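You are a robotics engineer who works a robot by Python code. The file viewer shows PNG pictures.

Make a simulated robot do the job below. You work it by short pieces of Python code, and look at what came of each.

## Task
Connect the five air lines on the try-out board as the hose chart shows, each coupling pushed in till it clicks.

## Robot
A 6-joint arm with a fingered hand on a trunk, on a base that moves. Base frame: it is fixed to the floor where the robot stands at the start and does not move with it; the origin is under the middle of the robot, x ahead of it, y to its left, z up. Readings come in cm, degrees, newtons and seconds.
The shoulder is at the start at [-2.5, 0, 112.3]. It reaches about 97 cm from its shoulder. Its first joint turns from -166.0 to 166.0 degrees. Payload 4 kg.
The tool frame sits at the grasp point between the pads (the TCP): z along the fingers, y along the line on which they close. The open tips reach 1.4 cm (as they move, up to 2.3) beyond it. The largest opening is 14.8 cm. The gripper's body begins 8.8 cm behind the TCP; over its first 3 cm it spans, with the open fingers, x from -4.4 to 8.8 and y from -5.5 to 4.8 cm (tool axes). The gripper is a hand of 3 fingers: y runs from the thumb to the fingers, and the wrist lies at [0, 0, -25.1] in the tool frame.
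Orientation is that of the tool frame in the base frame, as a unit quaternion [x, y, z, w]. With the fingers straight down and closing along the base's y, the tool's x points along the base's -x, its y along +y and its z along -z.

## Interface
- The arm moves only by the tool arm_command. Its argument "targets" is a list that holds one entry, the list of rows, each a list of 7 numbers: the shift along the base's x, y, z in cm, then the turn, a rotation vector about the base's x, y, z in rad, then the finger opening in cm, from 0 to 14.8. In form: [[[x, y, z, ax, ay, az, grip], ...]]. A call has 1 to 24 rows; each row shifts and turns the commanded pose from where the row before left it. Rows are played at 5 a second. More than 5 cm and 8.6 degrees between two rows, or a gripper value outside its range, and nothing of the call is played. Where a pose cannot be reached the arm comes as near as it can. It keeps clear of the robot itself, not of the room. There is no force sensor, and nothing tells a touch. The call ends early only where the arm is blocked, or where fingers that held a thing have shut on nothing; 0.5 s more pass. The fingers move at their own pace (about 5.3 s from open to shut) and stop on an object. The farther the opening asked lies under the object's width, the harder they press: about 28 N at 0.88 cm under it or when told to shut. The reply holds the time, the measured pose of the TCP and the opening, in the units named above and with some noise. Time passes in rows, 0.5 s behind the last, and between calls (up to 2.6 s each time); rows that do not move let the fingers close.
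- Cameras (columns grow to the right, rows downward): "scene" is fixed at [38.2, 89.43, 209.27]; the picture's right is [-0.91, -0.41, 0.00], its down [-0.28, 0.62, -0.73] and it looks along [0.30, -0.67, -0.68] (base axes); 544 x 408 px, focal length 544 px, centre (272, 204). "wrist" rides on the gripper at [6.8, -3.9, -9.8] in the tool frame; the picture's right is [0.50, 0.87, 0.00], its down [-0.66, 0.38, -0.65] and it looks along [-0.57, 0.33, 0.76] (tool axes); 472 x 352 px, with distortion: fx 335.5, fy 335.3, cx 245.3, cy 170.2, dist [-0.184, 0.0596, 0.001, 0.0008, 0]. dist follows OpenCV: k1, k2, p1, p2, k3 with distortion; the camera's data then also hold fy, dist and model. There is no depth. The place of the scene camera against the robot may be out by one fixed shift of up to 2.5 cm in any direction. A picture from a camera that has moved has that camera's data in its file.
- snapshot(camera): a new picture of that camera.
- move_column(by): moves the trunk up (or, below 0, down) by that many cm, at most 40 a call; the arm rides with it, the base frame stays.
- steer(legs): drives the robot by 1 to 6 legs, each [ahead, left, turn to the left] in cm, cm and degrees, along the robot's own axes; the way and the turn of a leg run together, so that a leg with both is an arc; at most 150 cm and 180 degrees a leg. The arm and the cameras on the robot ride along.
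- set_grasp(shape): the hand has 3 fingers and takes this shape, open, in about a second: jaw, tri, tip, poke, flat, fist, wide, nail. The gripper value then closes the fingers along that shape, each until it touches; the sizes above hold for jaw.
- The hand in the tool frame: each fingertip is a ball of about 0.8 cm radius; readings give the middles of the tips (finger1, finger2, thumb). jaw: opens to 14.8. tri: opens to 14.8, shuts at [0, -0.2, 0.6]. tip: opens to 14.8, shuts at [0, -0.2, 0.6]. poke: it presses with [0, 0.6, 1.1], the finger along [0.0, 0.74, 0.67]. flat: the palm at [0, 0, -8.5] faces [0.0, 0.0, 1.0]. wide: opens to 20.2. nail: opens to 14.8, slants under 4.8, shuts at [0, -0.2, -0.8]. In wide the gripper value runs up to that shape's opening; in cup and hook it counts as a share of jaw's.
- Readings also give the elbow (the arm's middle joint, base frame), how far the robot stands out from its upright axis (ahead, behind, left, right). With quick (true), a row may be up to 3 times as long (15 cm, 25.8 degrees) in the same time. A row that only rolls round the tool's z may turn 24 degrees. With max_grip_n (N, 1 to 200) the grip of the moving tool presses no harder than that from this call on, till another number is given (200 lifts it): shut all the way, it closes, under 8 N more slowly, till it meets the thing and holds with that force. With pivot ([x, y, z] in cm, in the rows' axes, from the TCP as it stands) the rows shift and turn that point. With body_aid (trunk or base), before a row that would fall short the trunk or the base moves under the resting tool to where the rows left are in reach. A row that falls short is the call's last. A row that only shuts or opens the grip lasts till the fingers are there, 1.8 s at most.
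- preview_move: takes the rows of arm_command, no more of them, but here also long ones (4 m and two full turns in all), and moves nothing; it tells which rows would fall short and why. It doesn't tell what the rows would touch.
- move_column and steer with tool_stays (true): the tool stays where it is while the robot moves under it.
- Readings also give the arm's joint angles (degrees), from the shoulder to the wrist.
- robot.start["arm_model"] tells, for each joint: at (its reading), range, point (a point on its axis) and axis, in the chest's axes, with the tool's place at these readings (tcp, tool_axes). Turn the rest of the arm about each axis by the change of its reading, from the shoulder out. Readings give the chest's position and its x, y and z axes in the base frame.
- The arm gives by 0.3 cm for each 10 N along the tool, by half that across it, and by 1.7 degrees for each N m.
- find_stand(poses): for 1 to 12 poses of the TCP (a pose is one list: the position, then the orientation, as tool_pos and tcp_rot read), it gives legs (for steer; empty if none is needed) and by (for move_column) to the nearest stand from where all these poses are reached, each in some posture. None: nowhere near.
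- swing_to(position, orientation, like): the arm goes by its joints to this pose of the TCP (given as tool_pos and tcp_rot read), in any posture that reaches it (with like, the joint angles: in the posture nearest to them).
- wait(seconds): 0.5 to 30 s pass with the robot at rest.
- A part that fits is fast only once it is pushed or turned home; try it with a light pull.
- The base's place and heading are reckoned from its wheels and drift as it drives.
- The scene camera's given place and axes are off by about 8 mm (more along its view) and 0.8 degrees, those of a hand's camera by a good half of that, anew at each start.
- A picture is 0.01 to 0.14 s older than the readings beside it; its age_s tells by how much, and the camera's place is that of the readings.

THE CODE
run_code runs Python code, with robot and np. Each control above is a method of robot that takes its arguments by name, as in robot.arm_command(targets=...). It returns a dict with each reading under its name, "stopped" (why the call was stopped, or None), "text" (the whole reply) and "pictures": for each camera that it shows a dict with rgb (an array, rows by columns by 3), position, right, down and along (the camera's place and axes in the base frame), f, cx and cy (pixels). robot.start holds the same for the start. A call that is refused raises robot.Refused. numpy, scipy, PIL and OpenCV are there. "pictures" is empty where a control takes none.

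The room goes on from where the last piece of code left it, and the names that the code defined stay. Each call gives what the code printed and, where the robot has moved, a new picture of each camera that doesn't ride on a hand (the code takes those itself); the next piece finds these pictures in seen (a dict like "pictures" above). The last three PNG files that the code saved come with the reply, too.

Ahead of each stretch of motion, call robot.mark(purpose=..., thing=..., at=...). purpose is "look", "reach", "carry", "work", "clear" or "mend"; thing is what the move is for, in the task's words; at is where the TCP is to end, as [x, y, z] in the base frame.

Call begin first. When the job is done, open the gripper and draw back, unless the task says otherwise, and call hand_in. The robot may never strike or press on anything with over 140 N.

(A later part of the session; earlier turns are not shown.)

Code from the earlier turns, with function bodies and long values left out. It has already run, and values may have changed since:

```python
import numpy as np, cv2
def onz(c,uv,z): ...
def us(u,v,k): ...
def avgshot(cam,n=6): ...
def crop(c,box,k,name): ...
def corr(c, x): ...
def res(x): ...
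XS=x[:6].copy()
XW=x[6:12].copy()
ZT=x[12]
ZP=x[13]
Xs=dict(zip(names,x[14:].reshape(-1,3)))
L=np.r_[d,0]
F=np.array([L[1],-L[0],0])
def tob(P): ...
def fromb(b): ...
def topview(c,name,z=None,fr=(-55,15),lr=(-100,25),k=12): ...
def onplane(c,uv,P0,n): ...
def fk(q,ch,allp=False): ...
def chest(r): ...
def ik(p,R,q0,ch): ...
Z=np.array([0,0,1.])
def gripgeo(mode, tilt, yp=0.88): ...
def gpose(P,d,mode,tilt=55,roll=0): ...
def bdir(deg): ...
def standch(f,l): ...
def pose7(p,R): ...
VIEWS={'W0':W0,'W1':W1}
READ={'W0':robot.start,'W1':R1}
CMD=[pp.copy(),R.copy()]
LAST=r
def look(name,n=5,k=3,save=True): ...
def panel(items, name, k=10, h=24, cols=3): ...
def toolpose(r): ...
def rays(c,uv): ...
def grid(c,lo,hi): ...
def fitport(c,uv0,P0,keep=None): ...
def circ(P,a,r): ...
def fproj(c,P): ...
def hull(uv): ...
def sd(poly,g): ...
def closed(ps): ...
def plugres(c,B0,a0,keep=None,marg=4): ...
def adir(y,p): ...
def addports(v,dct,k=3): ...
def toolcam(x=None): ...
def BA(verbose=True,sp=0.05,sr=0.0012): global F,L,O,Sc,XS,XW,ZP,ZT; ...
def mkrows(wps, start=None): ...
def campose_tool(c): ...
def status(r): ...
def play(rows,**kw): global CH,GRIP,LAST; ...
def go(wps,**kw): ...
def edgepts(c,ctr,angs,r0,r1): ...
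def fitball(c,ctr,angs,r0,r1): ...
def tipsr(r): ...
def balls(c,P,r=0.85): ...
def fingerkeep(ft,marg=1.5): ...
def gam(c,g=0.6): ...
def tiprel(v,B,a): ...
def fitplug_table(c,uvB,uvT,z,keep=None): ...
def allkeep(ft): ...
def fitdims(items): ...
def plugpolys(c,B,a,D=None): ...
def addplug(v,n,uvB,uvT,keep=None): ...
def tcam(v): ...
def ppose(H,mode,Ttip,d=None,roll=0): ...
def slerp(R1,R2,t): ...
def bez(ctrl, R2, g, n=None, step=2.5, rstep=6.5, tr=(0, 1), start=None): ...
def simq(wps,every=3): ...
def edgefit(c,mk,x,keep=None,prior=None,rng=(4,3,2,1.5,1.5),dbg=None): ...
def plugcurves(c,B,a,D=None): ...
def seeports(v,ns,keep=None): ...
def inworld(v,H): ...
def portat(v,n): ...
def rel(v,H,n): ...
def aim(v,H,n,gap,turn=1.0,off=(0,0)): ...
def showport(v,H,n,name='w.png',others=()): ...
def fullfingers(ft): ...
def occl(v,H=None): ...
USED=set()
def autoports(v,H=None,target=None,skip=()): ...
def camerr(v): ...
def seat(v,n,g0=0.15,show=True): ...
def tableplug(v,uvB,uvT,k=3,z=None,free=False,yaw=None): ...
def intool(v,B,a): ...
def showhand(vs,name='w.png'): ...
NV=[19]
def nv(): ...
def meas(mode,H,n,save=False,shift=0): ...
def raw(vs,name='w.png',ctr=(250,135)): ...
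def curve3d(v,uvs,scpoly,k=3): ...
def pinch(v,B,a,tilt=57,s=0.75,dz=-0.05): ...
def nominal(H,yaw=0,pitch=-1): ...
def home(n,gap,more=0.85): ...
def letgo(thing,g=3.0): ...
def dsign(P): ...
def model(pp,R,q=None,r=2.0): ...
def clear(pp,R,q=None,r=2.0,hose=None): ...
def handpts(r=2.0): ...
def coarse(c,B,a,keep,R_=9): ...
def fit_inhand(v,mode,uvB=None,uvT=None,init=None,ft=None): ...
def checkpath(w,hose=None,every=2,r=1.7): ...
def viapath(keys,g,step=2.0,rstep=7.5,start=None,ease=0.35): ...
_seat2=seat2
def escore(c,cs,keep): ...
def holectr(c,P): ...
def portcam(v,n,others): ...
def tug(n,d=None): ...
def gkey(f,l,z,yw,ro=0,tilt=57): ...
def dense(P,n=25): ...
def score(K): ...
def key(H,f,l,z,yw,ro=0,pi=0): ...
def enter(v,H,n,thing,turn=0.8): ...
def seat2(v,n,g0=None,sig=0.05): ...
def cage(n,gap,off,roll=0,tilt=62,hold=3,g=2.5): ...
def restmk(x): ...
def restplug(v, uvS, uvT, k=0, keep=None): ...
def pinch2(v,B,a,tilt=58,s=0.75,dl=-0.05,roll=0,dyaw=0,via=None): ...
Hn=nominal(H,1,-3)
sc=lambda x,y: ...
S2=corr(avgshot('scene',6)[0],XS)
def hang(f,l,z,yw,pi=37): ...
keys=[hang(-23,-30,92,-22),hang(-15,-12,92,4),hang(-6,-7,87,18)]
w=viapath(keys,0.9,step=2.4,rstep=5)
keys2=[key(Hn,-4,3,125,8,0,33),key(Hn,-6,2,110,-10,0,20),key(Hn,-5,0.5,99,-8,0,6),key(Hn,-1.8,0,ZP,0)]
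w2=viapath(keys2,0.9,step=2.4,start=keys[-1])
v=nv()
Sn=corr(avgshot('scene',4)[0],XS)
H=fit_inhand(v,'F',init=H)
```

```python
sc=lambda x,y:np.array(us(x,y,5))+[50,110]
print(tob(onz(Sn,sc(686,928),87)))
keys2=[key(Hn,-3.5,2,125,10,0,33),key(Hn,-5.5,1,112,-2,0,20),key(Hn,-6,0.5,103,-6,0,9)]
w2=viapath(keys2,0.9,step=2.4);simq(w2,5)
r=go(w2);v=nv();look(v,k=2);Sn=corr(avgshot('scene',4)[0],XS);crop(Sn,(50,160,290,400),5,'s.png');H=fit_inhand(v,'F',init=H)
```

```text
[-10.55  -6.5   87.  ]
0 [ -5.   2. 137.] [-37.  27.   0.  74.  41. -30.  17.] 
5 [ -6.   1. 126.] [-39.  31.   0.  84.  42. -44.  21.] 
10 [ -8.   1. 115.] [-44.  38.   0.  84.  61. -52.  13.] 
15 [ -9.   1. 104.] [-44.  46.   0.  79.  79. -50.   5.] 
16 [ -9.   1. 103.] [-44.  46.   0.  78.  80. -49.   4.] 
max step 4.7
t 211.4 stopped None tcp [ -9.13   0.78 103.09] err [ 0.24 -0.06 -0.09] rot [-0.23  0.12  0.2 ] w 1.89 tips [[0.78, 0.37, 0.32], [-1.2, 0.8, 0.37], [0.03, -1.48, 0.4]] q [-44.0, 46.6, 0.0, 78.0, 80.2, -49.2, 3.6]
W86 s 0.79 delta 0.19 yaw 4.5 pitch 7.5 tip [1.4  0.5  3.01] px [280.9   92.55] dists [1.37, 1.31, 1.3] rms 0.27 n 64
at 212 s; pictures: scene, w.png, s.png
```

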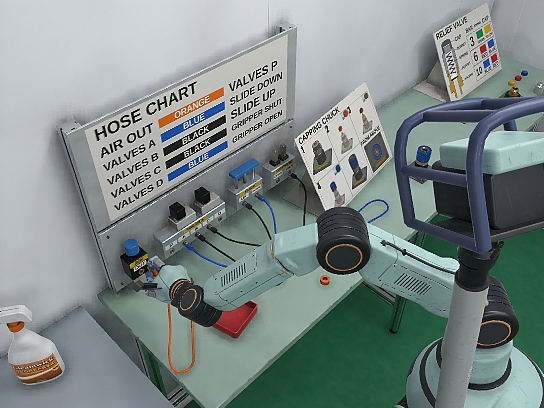

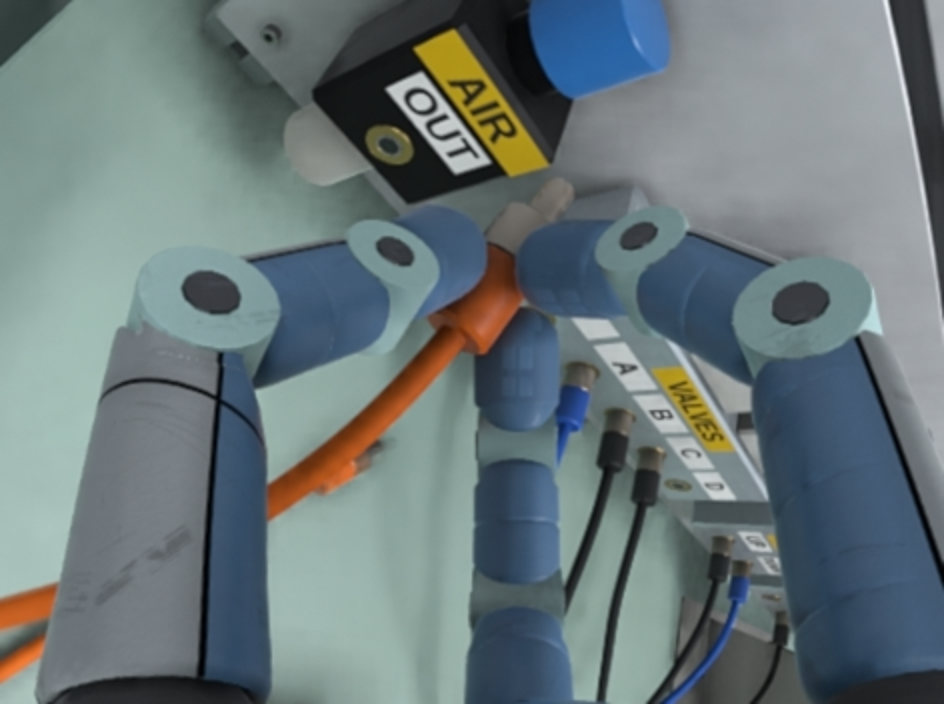

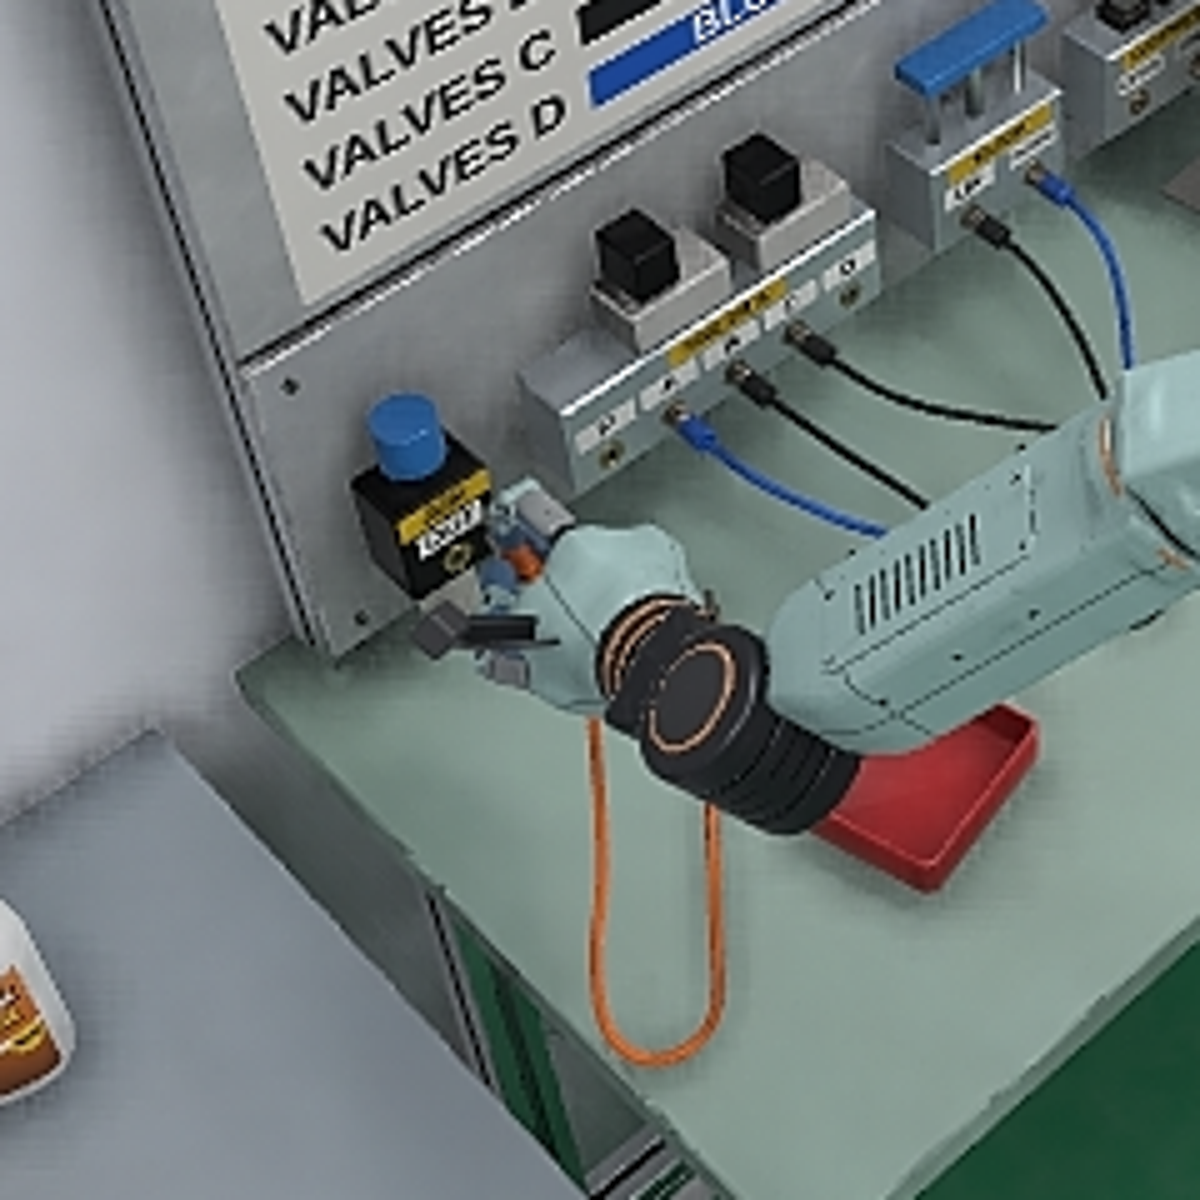

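```python
cw=corr(VIEWS[v],XW);print('O2',tob(onz(cw,us(380,448,2),ZT)),tob(onz(cw,us(318,484,2),ZT)))
Hn=nominal(H,3.5,5)
w=viapath([key(Hn,-3.6,0.2,96.5,-2,0,2),key(Hn,-1.9,-0.05,ZP+0.05,0)],0.9,step=2.2);checkpath(w,None,3)
r=go(w);v,H,e=meas('F',H,'OUT',save=True);showport(v,H,'OUT','a.png')
```

```text
O2 [ -5.83 -12.02  85.71] [-9.05 -9.37 85.71]
0 [ -9.   1. 103.] [-44.  46.   0.  78.  82. -48.   2.] sign 52.0(f2) table 15.7(f2) board 7.3(f1) 
3 [-7.  0. 98.] [-40.  50.   0.  69. 101. -40. -17.] sign 51.5(f2) table 11.2(th) board 5.1(f1) 
6 [-5. -0. 95.] [-38.  54.   0.  64. 107. -36. -26.] sign 50.7(fore) table 8.3(th) board 2.9(f1) 
t 213.4 stopped None tcp [-4.89 -0.15 95.11] err [ 0.27 -0.09 -0.06] rot [ 0.06 -0.06  0.41] w 1.85 tips [[0.79, 0.53, 0.28], [-1.14, 0.78, 0.49], [-0.04, -1.42, 0.51]] q [-37.3, 54.3, 0.0, 63.7, 107.0, -35.2, -25.7]
W87 s 0.86 delta 0.15 yaw 3.5 pitch 6.9 tip [1.33 0.55 3.07] px [280.91  93.55] dists [1.51, 1.25, 1.22] rms 0.31 n 66
W87 ports {'OUT': [1.1, 0.5]}
tip-port (f,l,z) [-1.61 -0.14  0.04] yaw,pitch [0.31 2.08]
camerr [ 0.27 -0.12 -0.05]
at 213 s; pictures: scene, w.png, a.png
```

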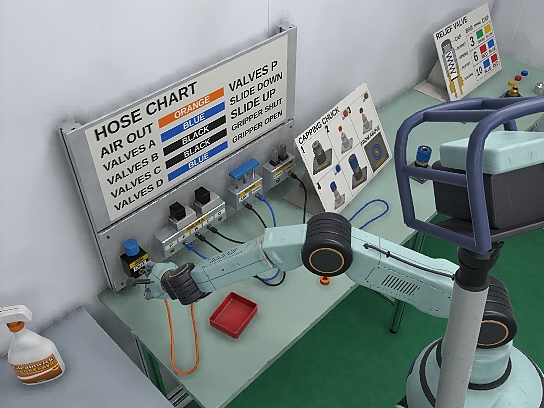

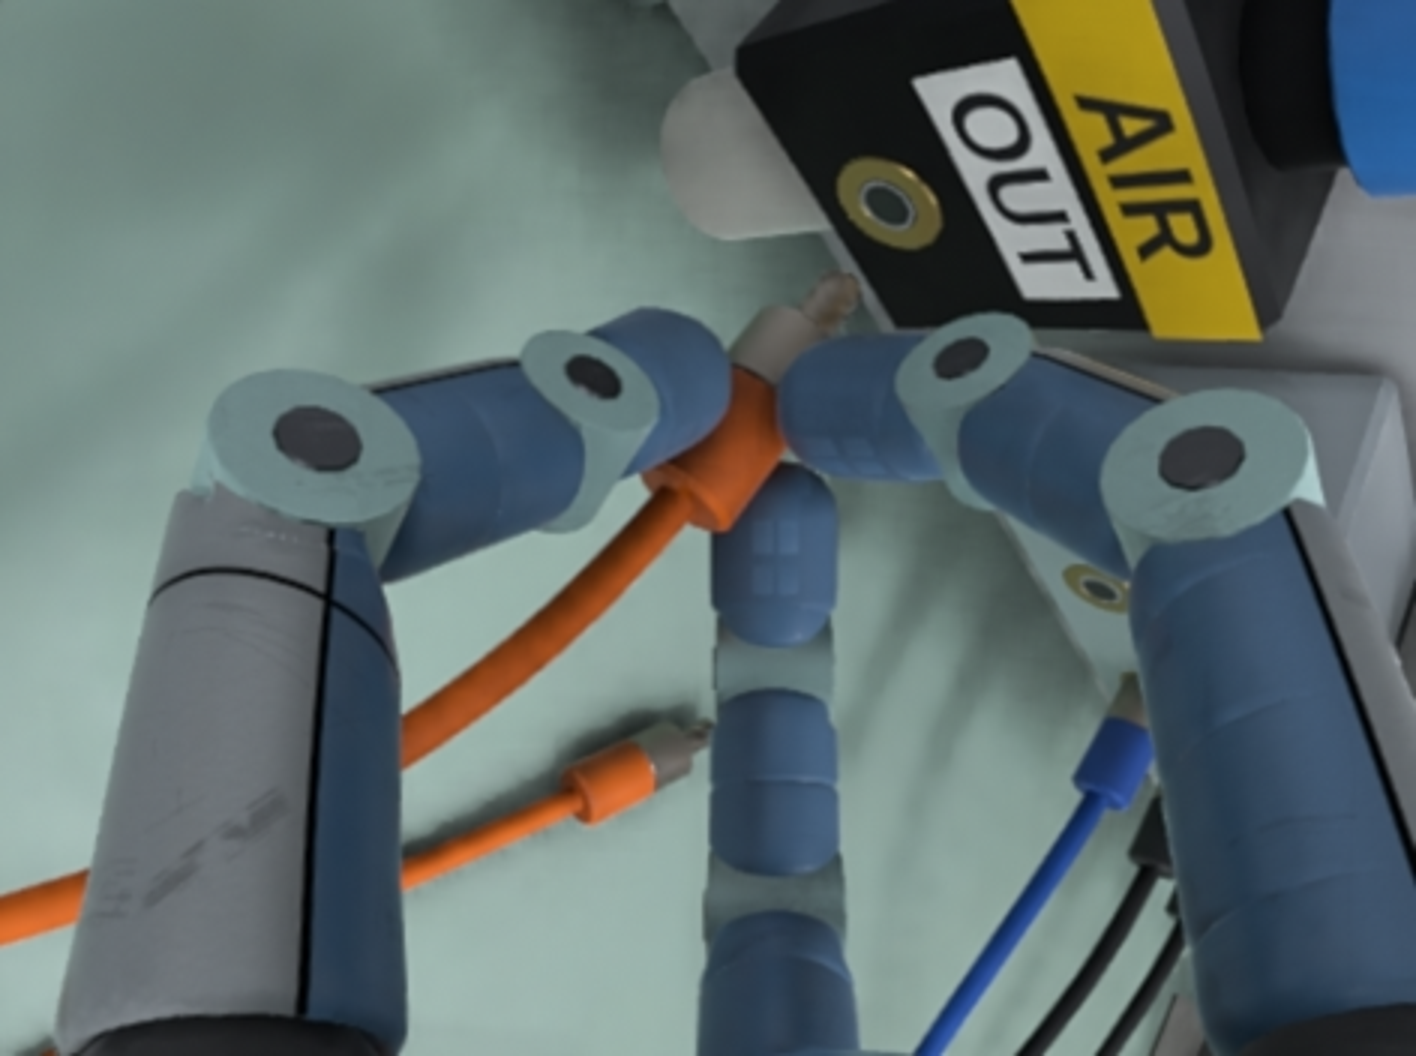

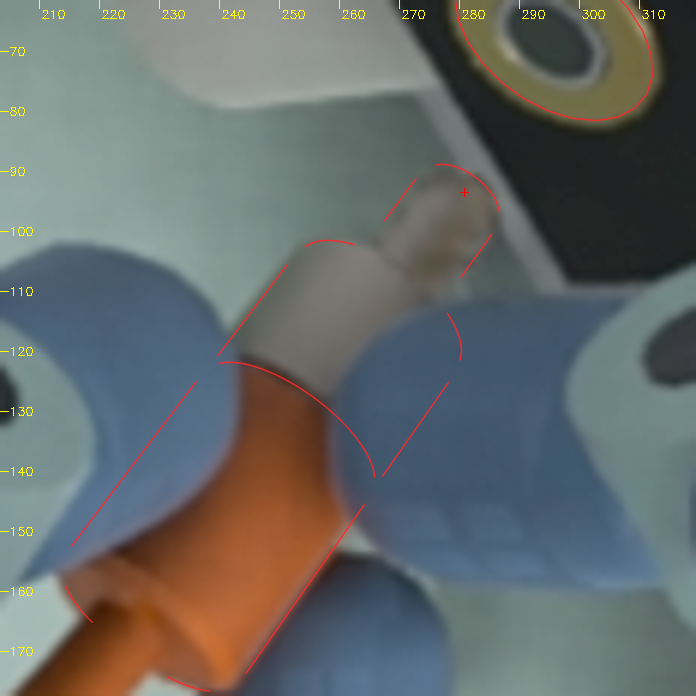

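```python
VP=v
v,H,ok=enter(v,H,'OUT','orange coupling into AIR OUT');print(ok,seat2.gap,enter.off)
```

```text
tip-port (f,l,z) [-1.61 -0.14  0.04] yaw,pitch [0.31 2.08]
t 214.3 stopped None tcp [-3.7   0.01 95.21] err [ 0.17 -0.09 -0.01] rot [-0.03 -0.04  0.4 ] w 1.84 tips [[0.79, 0.53, 0.28], [-1.14, 0.78, 0.49], [-0.04, -1.42, 0.51]] q [-36.7, 56.5, 0.0, 57.8, 114.9, -36.2, -34.6]
W88 s 0.87 delta 0.16 yaw 3.5 pitch 8.4 tip [1.38 0.58 3.01] px [282.08  93.68] dists [1.49, 1.25, 1.23] rms 0.44 n 66
W88 ports {'OUT': [0.4, -3.8], 'P': [0.1, -2.5]}
tip-port (f,l,z) [-0.39 -0.01 -0.12] yaw,pitch [0.21 1.83]
camerr [ 0.25  0.12 -0.13]
CHECK
False 0.030151370972095266 [ 0.21  0.01 -0.07]
at 214 s; pictures: scene, w.png
```

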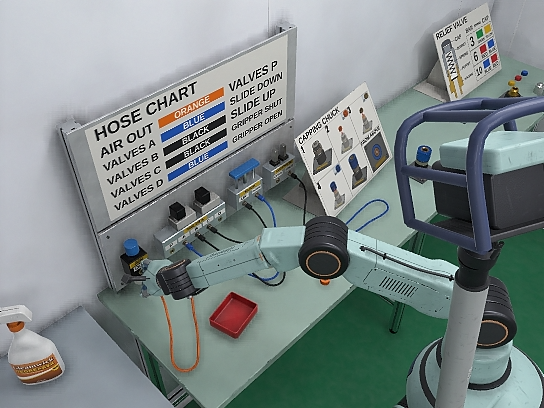

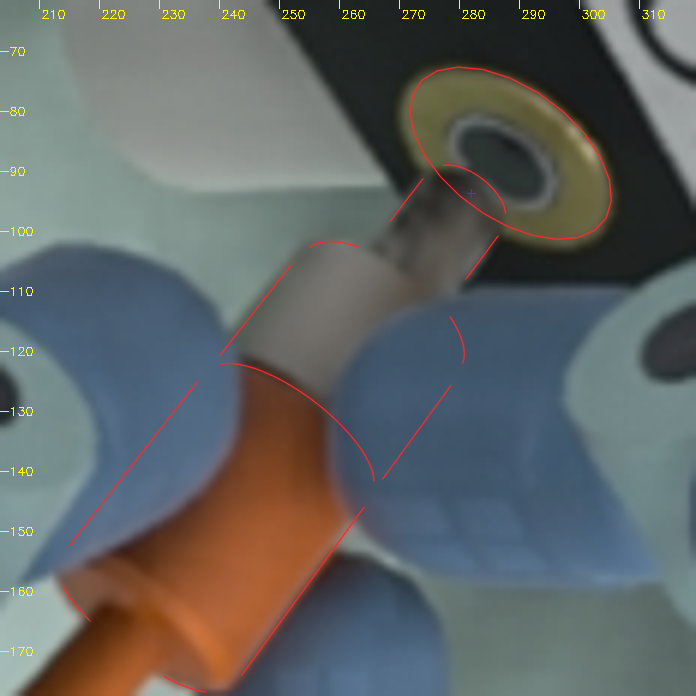

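```python
def freefit(v,H):
    c=tcam(v);kf=fingerkeep(READ[v]['fingertips'])[0];u=np.cross(H[1],[0,1,0]);u/=np.linalg.norm(u);w_=np.cross(H[1],u)
    def mk(x):
        a=H[1]+u*x[3]+w_*x[4];a=a/np.linalg.norm(a);return H[0]+2*H[1]+x[:3]-2*a,a
    x=edgefit(c,mk,np.zeros(5),kf,None,rng=(2,1.5,1.5));Hh=mk(x);print(v,'tip',Hh[0]+4.2*Hh[1],'a',Hh[1],'rms %.2f'%edgefit.rms,edgefit.sig);return Hh
Hs=[]
for vv in['W85','W86','W87','W88']:
    Hs.append(freefit(vv,H));rel('W88',Hs[-1],'OUT')
showhand(list(zip(['W85','W87'],[Hs[0],Hs[2]])),'a.png')
```

```text
W85 tip [1.38 0.56 2.92] a [0.6  0.3  0.74] rms 0.29 [0.03 0.02 0.05 0.01 0.  ]
tip-port (f,l,z) [-0.46  0.01 -0.06] yaw,pitch [-1.15  0.57]
W86 tip [1.43 0.46 2.89] a [0.58 0.28 0.76] rms 0.13 [0.03 0.02 0.05 0.01 0.01]
tip-port (f,l,z) [-0.48  0.12 -0.05] yaw,pitch [-0.73 -1.33]
W87 tip [1.38 0.51 2.93] a [0.58 0.3  0.76] rms 0.19 [0.03 0.02 0.05 0.01 0.01]
tip-port (f,l,z) [-0.47  0.05 -0.09] yaw,pitch [-1.47 -1.31]
W88 tip [1.42 0.53 2.88] a [0.59 0.3  0.75] rms 0.29 [0.03 0.02 0.05 0.01 0.01]
tip-port (f,l,z) [-0.48  0.05 -0.02] yaw,pitch [-1.49  0.02]
at 214 s; pictures: a.png
```

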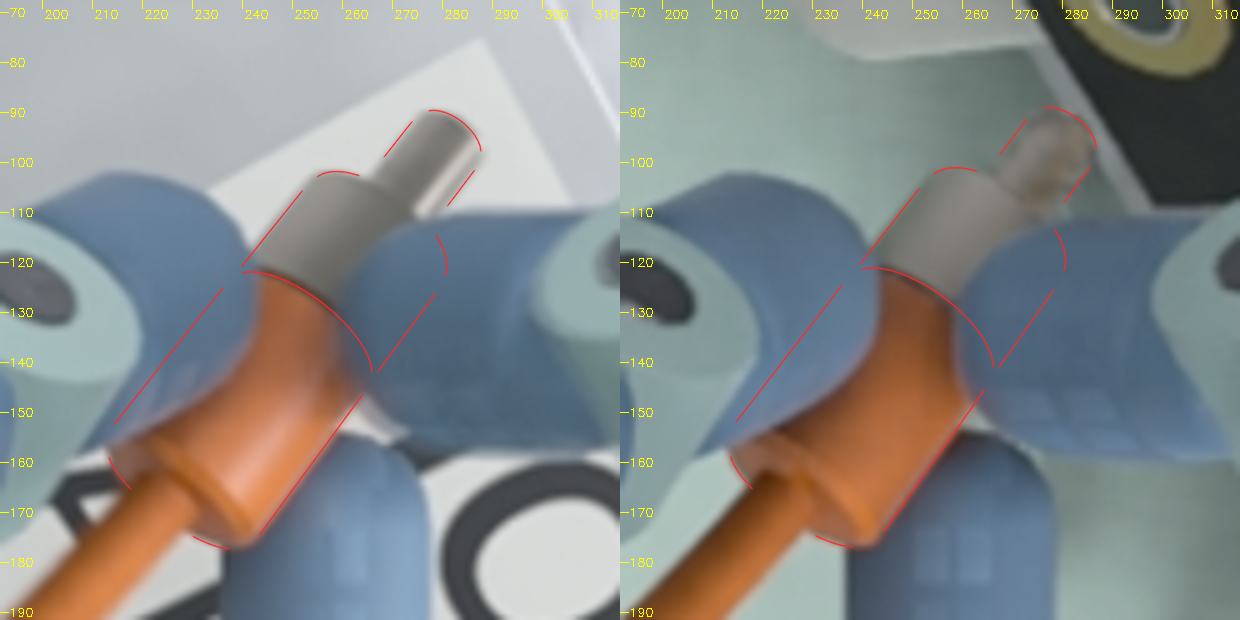

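```python
pp=CMD[0]+F*0.38-L*0.02+Z*0.07;R=CMD[1].copy()
robot.mark(purpose='work',thing='orange coupling into AIR OUT',at=list(map(float,pp+F*1.3)))
go([(pp,R,0.9,2),(pp+F*1.2,R,0.9,4)]);v=nv();look(v,save=False);camerr(v);t=seat2(v,'OUT',0.55);panel([t,t[:2]],'w.png',k=5,h=50)
```

```text
t 216.0 stopped None tcp [-2.26  0.16 95.41] err [0.03 0.08 0.12] rot [-0.02  0.15  0.52] w 1.95 tips [[0.6, 0.42, 0.17], [-1.33, 0.55, 0.41], [-0.01, -1.46, 0.46]] q [-35.9, 58.6, 0.0, 52.8, 118.6, -36.8, -39.5]
camerr [-0.13 -0.03 -0.17]
W89 OUT gap 0.59 yaw,pitch [-2.82 -2.61] rms 0.19 33 port shift [-0.   -0.09 -0.26]
 tips s,l,up [[1.7, -0.05, 1.57], [0.86, -1.13, 0.19], [1.0, 1.27, 0.25]]
at 216 s; pictures: scene, w.png
```

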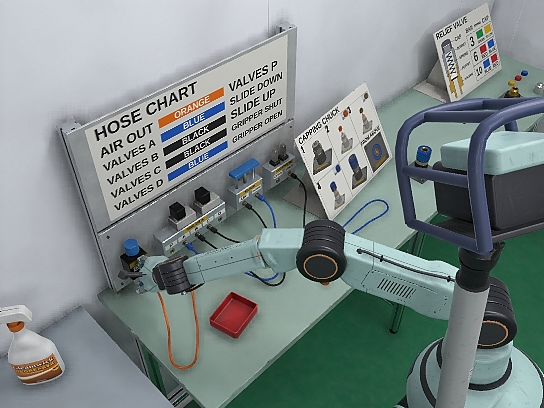

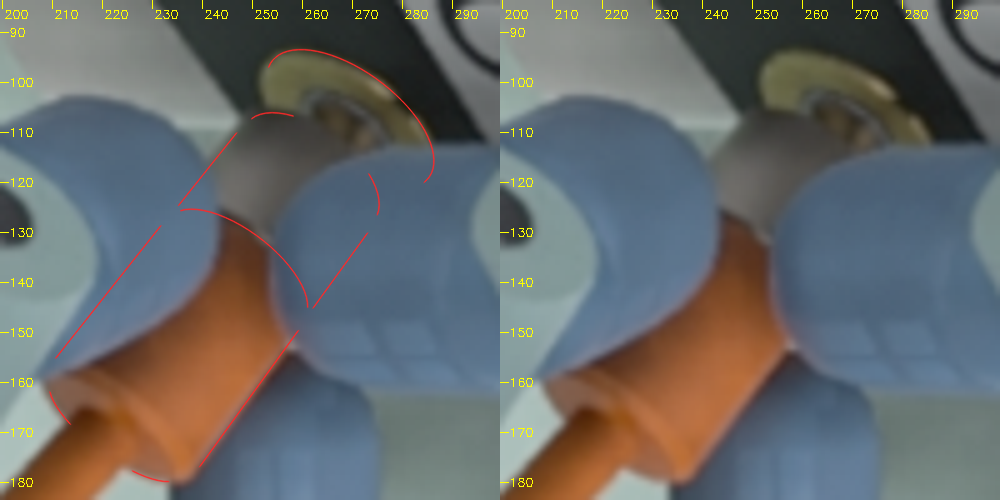

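```python
for vv,ce in(('W87',(0.27,-0.12,-0.05)),('W88',(0.25,0.12,-0.13))): print(np.array(ce)-(tob(portat(vv,'OUT'))-tob(Xs['OUT'])))
v=cage('OUT',0.52,(0.19,0.0,-0.05));panel([cage.t,cage.t[:2]],'w.png',k=5,h=50)
```

```text
[ 0.27 -0.09 -0.1 ]
[ 0.25 -0.11 -0.29]
t 217.9 stopped None tcp [-2.9  -0.17 94.65] err [ 0.22 -0.17  0.01] rot [-0.12  0.13  0.35] w 2.6 tips [[0.97, 0.55, 0.26], [-1.56, 0.8, 0.55], [0.01, -1.75, 0.36]] q [-36.7, 56.6, 0.0, 67.7, 76.2, -35.0, 1.1]
camerr [0.05 0.05 0.02]
W90 OUT gap 1.03 yaw,pitch [-6.74 -4.23] rms 0.28 44 port shift [-0.   -0.02  0.01]
 tips s,l,up [[1.63, -0.18, 1.17], [1.24, -1.74, -0.82], [0.73, 1.2, -0.69]]
at 218 s; pictures: scene, w.png
```

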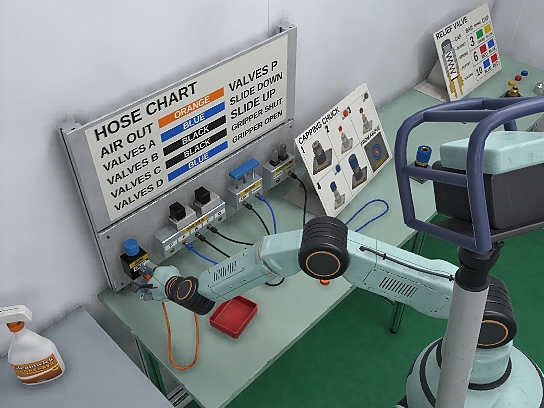

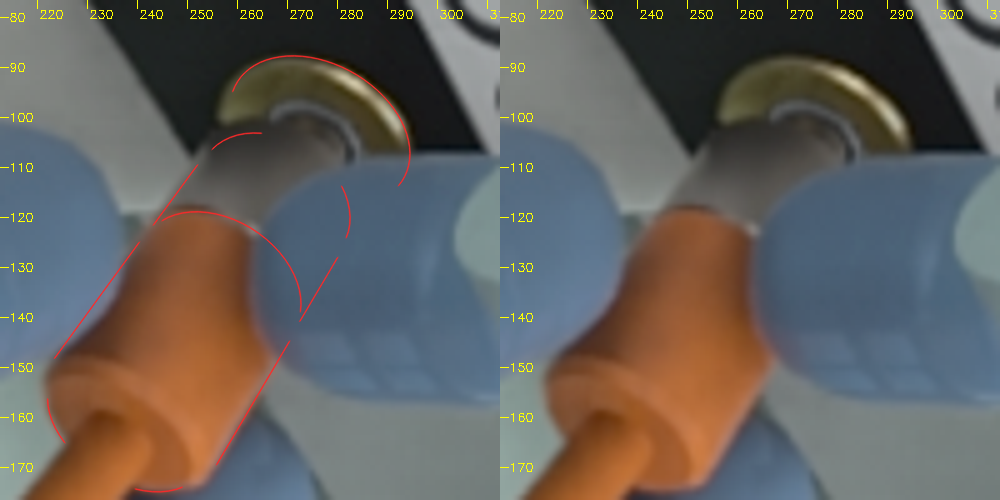

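```python
v=nv();look(v,n=8);camerr(v);ts=[]
for g in(0.5,0.65,0.8): ts.append(_seat2(v,'OUT',g,0.05))
panel(ts,'a.png',k=5,h=50)
```

```text
camerr [0.05 0.05 0.02]
W91 OUT gap 1.01 yaw,pitch [-6.51 -3.86] rms 0.26 44 port shift [ 0.   -0.02  0.01]
 tips s,l,up [[1.61, -0.17, 1.19], [1.21, -1.73, -0.8], [0.71, 1.22, -0.67]]
W91 OUT gap 1.01 yaw,pitch [-6.52 -3.89] rms 0.25 44 port shift [ 0.   -0.02  0.01]
 tips s,l,up [[1.61, -0.17, 1.18], [1.21, -1.73, -0.8], [0.71, 1.22, -0.67]]
W91 OUT gap 1.01 yaw,pitch [-6.52 -3.87] rms 0.25 44 port shift [ 0.   -0.02  0.01]
 tips s,l,up [[1.61, -0.17, 1.19], [1.21, -1.73, -0.8], [0.71, 1.22, -0.67]]
at 218 s; pictures: w.png, a.png
```

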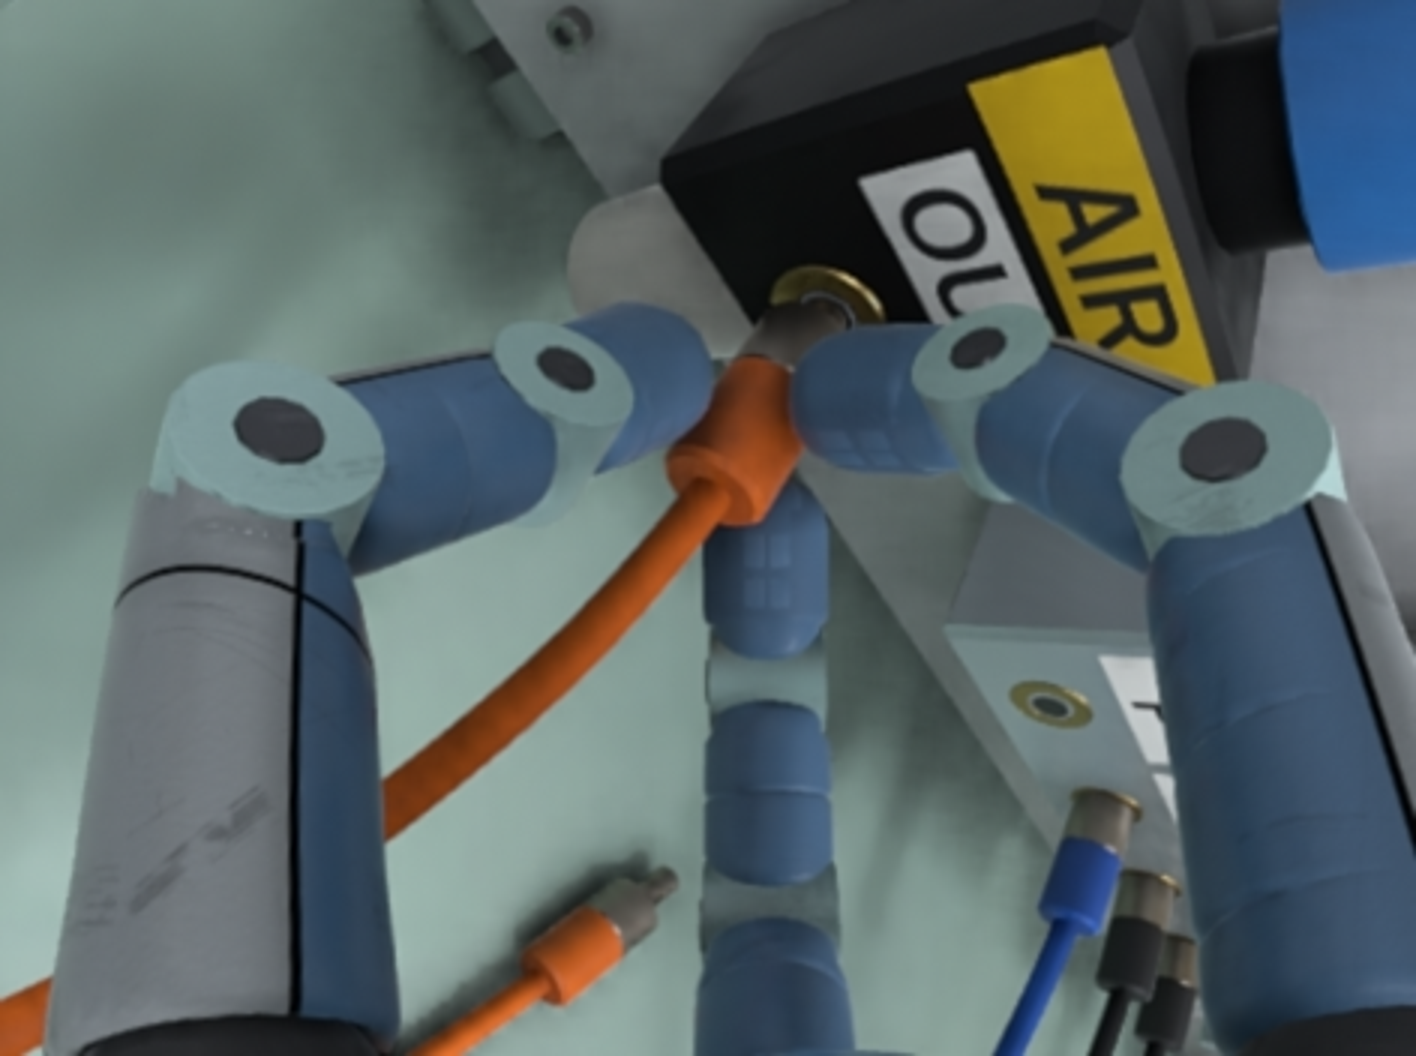

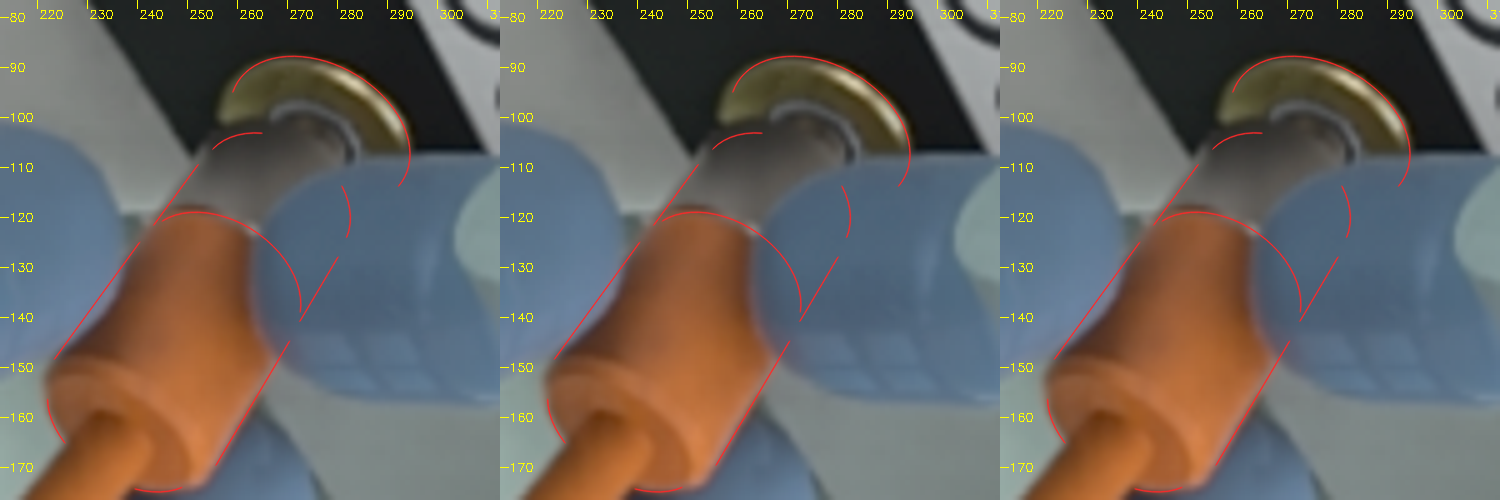

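```python
p0,R=CMD[0].copy(),CMD[1].copy()
go([(p0+L*0.08+Z*0.05,R,0.0,3),(p0+F*0.55+L*0.08+Z*0.05,R,0.0,3)],max_grip_n=10);v=nv();look(v,save=False);camerr(v);t=seat2(v,'OUT',0.55);panel([t,t[:2]],'w.png',k=5,h=50)
```

```text
t 220.3 stopped None tcp [-2.65 -0.06 94.7 ] err [-0.08 -0.14  0.01] rot [-0.21  0.28  0.42] w 2.04 tips [[0.97, 0.55, 0.26], [-1.1, 0.59, 0.39], [0.02, -1.61, 0.43]] q [-36.5, 56.9, 0.0, 66.8, 77.2, -34.8, -0.2]
camerr [-0.15  0.07 -0.12]
W92 OUT gap 0.56 yaw,pitch [-3.23  0.33] rms 0.40 44 port shift [-0.   0.1 -0.1]
 tips s,l,up [[1.6, -0.05, 1.38], [0.93, -1.17, -0.24], [0.75, 1.29, -0.37]]
at 220 s; pictures: scene, w.png
```

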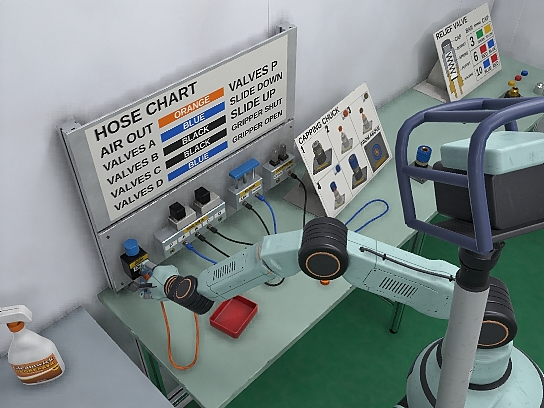

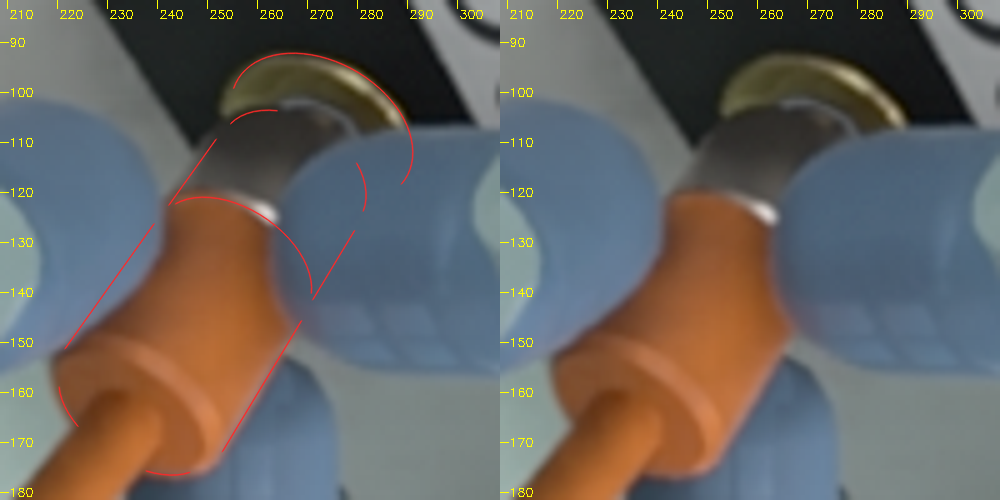

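```python
p0,R=CMD[0].copy(),CMD[1].copy()
go([(p0,R,0.0,2),(p0+F*0.9-L*0.06,R,0.0,4)],max_grip_n=22);v=nv();look(v,save=False);camerr(v);home.t=t=seat2(v,'OUT');panel([t,t[:2]],'w.png',k=5,h=50)
```

```text
t 222.0 stopped None tcp [-2.33  0.06 94.88] err [-0.66  0.04  0.19] rot [-0.17 -0.06  0.33] w 2.04 tips [[0.96, 0.48, 0.17], [-1.13, 0.49, 0.4], [0.03, -1.54, 0.4]] q [-36.3, 57.5, 0.0, 65.6, 77.7, -34.5, -1.2]
camerr [-0.8  -0.07  0.11]
W93 OUT gap 0.46 yaw,pitch [-1.77 -1.51] rms 0.48 38 port shift [ 0.   -0.1  -0.08]
 tips s,l,up [[1.59, 0.07, 1.53], [1.03, -1.01, -0.18], [0.94, 1.32, -0.2]]
at 222 s; pictures: scene, w.png
```

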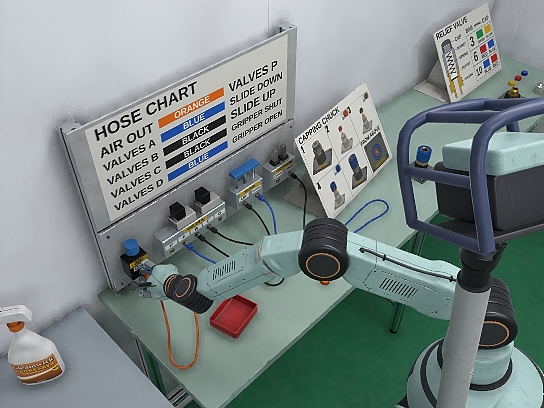

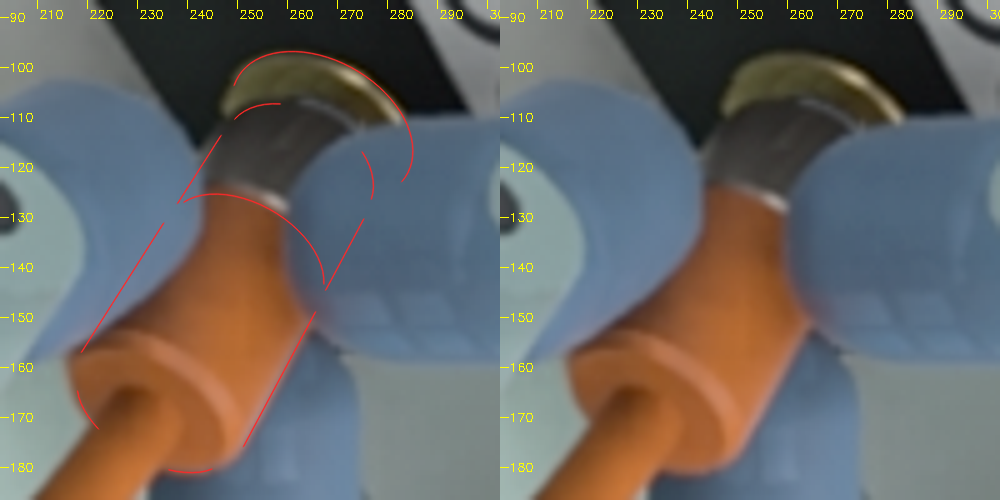

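```python
its=[]
for vv,n in(('W93','OUT'),('W78','B'),('W77','B')):
    t=_seat2(vv,n,0.35 if vv!='W78' else 0,0.3);its.append(t)
c=corr(VIEWS['W93'],XW);P=Xs['OUT']-L*0.1-Z*0.08
print('ray',np.array([F,L,Z])@((P-F*3.3-c['position'])),np.linalg.norm(P-F*3.3-c['position']))
for vv,P,g in(('W93',Xs['OUT']-L*0.1-Z*0.08,0.35),('W78',Xs['B']+L*0.07+Z*0.11,-0.03),('W77',Xs['B']+L*0.02-Z*0.02,0.51)):
    c=corr(VIEWS[vv],XW);its.append((gam(c,.7),fproj(c,P-F*1.5)[0],[fproj(c,closed(circ(P-F*(g+s),F,r_))) for s,r_ in((2.92,.72),(3,.64),(1.2,.7),(0.02,.63))]))
panel(its,'w.png',k=6,h=46)
```

```text
W93 OUT gap 0.74 yaw,pitch [-6.53 -7.  ] rms 0.14 32 port shift [ 0.   -0.1  -0.08]
 tips s,l,up [[1.73, -0.08, 1.34], [1.43, -1.2, -0.4], [1.15, 1.1, -0.45]]
W78 B gap -0.03 yaw,pitch [ 3.15 -0.28] rms 0.14 38 port shift [-0.    0.07  0.11]
 tips s,l,up [[1.77, 0.04, 1.28], [0.98, -1.15, -0.31], [1.07, 1.06, -0.36]]
W77 B gap 0.51 yaw,pitch [1.03 3.91] rms 0.17 84 port shift [-0.    0.02 -0.02]
 tips s,l,up [[2.17, -0.14, 1.99], [0.69, -1.78, -0.52], [0.73, 1.68, -0.56]]
ray [ 6.59 -7.05 -8.66] 12.967539260454235
Traceback (most recent call last):
  File "code134", line 7, in <module>
    c=corr(VIEWS[vv],XW);its.append((gam(c,.7),fproj(c,P-F*1.5)[0],[fproj(c,closed(circ(P-F*(g+s),F,r_))) for s,r_ in((2.92,.72),(3,.64),(1.2,.7),(0.02,.63))]))
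                                                                            ~~~~~~^^^^^^^^^^^^^^^^^^^^^^
  File "code11", line 42, in closed
    def closed(ps): return [np.vstack([p,p[:1]]) for p in ps]
                            ~~~~~~~~~^^^^^^^^^^^
ValueError: all the input array dimensions except for the concatenation axis must match exactly, but along dimension 1, the array at index 0 has size 3 and the array at index 1 has size 1
at 222 s; pictures: none, as the robot has not moved
```

```python
its=its[:3]
for vv,P,g in(('W93',Xs['OUT']-L*0.1-Z*0.08,0.35),('W78',Xs['B']+L*0.07+Z*0.11,-0.03),('W77',Xs['B']+L*0.02-Z*0.02,0.51)):
    c=corr(VIEWS[vv],XW);its.append((gam(c,.7),fproj(c,P-F*1.5)[0],closed([fproj(c,circ(P-F*(g+s),F,r_)) for s,r_ in((2.92,.72),(1.2,.7),(0.02,.63))])))
panel(its,'w.png',k=6,h=46)
```

```text
at 222 s; pictures: w.png
```

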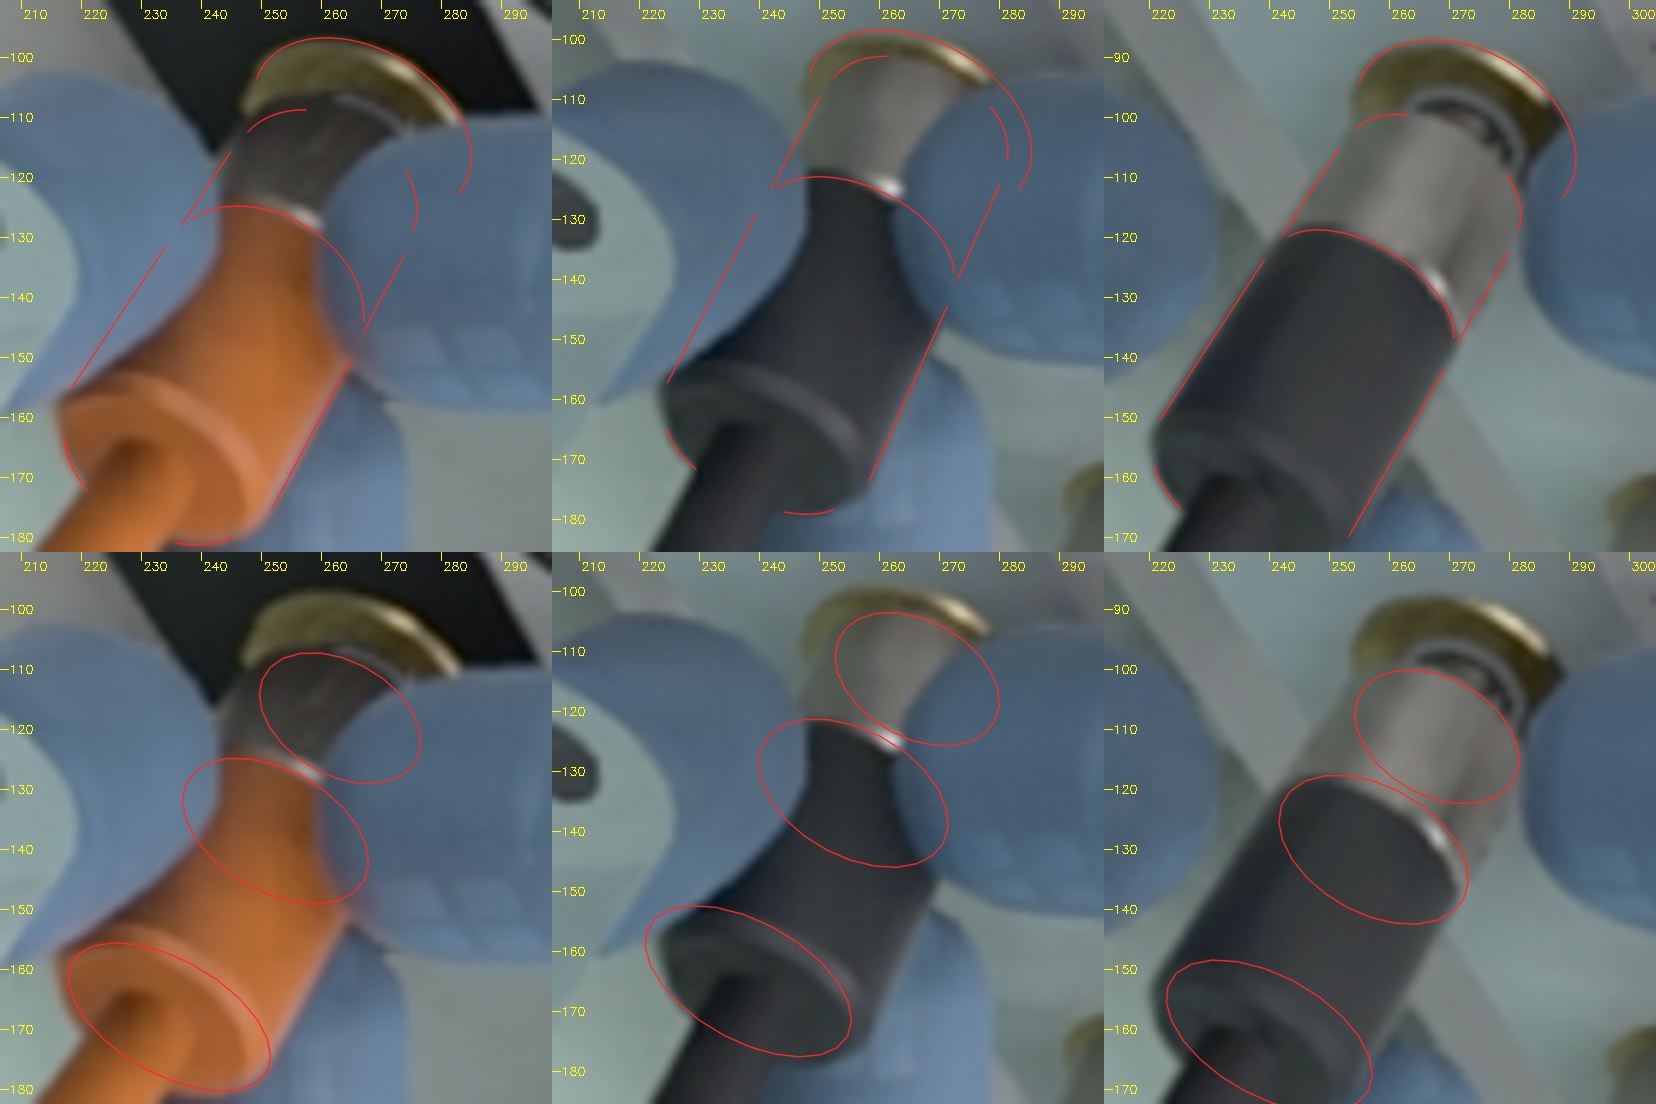

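```python
go([(CMD[0]+F*0.35-Z*0.14-L*0.05,CMD[1],0.0,2)]);v=nv();look(v,save=False);camerr(v);home.t=t=seat2(v,'OUT');panel([t,t[:2]],'w.png',k=5,h=50)
```

```text
t 222.6 stopped None tcp [-1.97 -0.13 94.88] err [-0.65 -0.1   0.33] rot [-0.12 -0.15  0.36] w 2.02 tips [[0.96, 0.48, 0.17], [-1.13, 0.49, 0.4], [0.03, -1.54, 0.4]] q [-36.1, 58.0, 0.0, 64.5, 78.2, -34.2, -1.9]
camerr [-0.66 -0.09  0.26]
W94 OUT gap -0.02 yaw,pitch [0.42 0.04] rms 0.44 40 port shift [-0.   -0.08 -0.02]
 tips s,l,up [[1.64, 0.04, 1.53], [0.99, -1.02, -0.17], [0.99, 1.32, -0.18]]
at 223 s; pictures: scene, w.png
```

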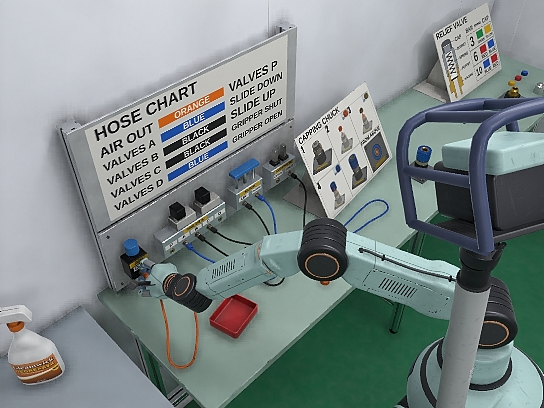

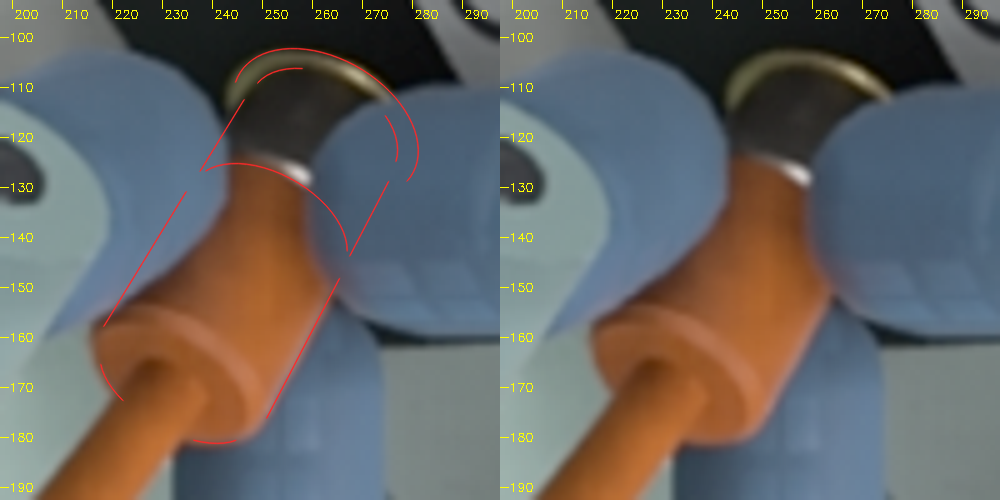

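```python
def tug(n,d=None,side=0):
    if d is None: d=0.5-((campose_tool(VIEWS['W%d'%NV[0]])[0]+toolpose(LAST)[0])/2-CMD[0])@F*1.2
    go([(CMD[0]-F*d+side,CMD[1],0.0,3)]);v=nv();look(v,save=False);camerr(v);tug.t=seat2(v,n,-0.05)
    lag=((campose_tool(VIEWS[v])[0]+toolpose(LAST)[0])/2-CMD[0])@F;ok=seat2.gap<0.07 and lag>0.25;print('TUG',n,ok,round(lag,2))
    panel([home.t[:2],tug.t[:2]],'t.png',k=4,h=42);tug.v=v
    if ok: USED.add(n)
    return ok
ok=tug('OUT',1.45,Z*0.15);crop(VIEWS[tug.v],(0,0,472,352),3,'w.png')
```

```text
t 223.6 stopped None tcp [-2.04 -0.14 94.76] err [ 0.73 -0.11  0.06] rot [-0.03 -0.3   0.29] w 1.95 tips [[0.99, 0.59, 0.2], [-1.0, 0.73, 0.35], [0.03, -1.54, 0.4]] q [-36.3, 57.0, 0.0, 66.7, 76.0, -35.0, 0.8]
camerr [ 0.58 -0.12  0.  ]
W95 OUT gap 0.03 yaw,pitch [ 2.91 -2.21] rms 0.29 45 port shift [ 0.    0.04 -0.03]
 tips s,l,up [[1.48, -0.13, 1.44], [0.85, -1.21, -0.12], [0.91, 1.27, -0.36]]
TUG OUT True 0.65
at 224 s; pictures: scene, t.png, w.png
```

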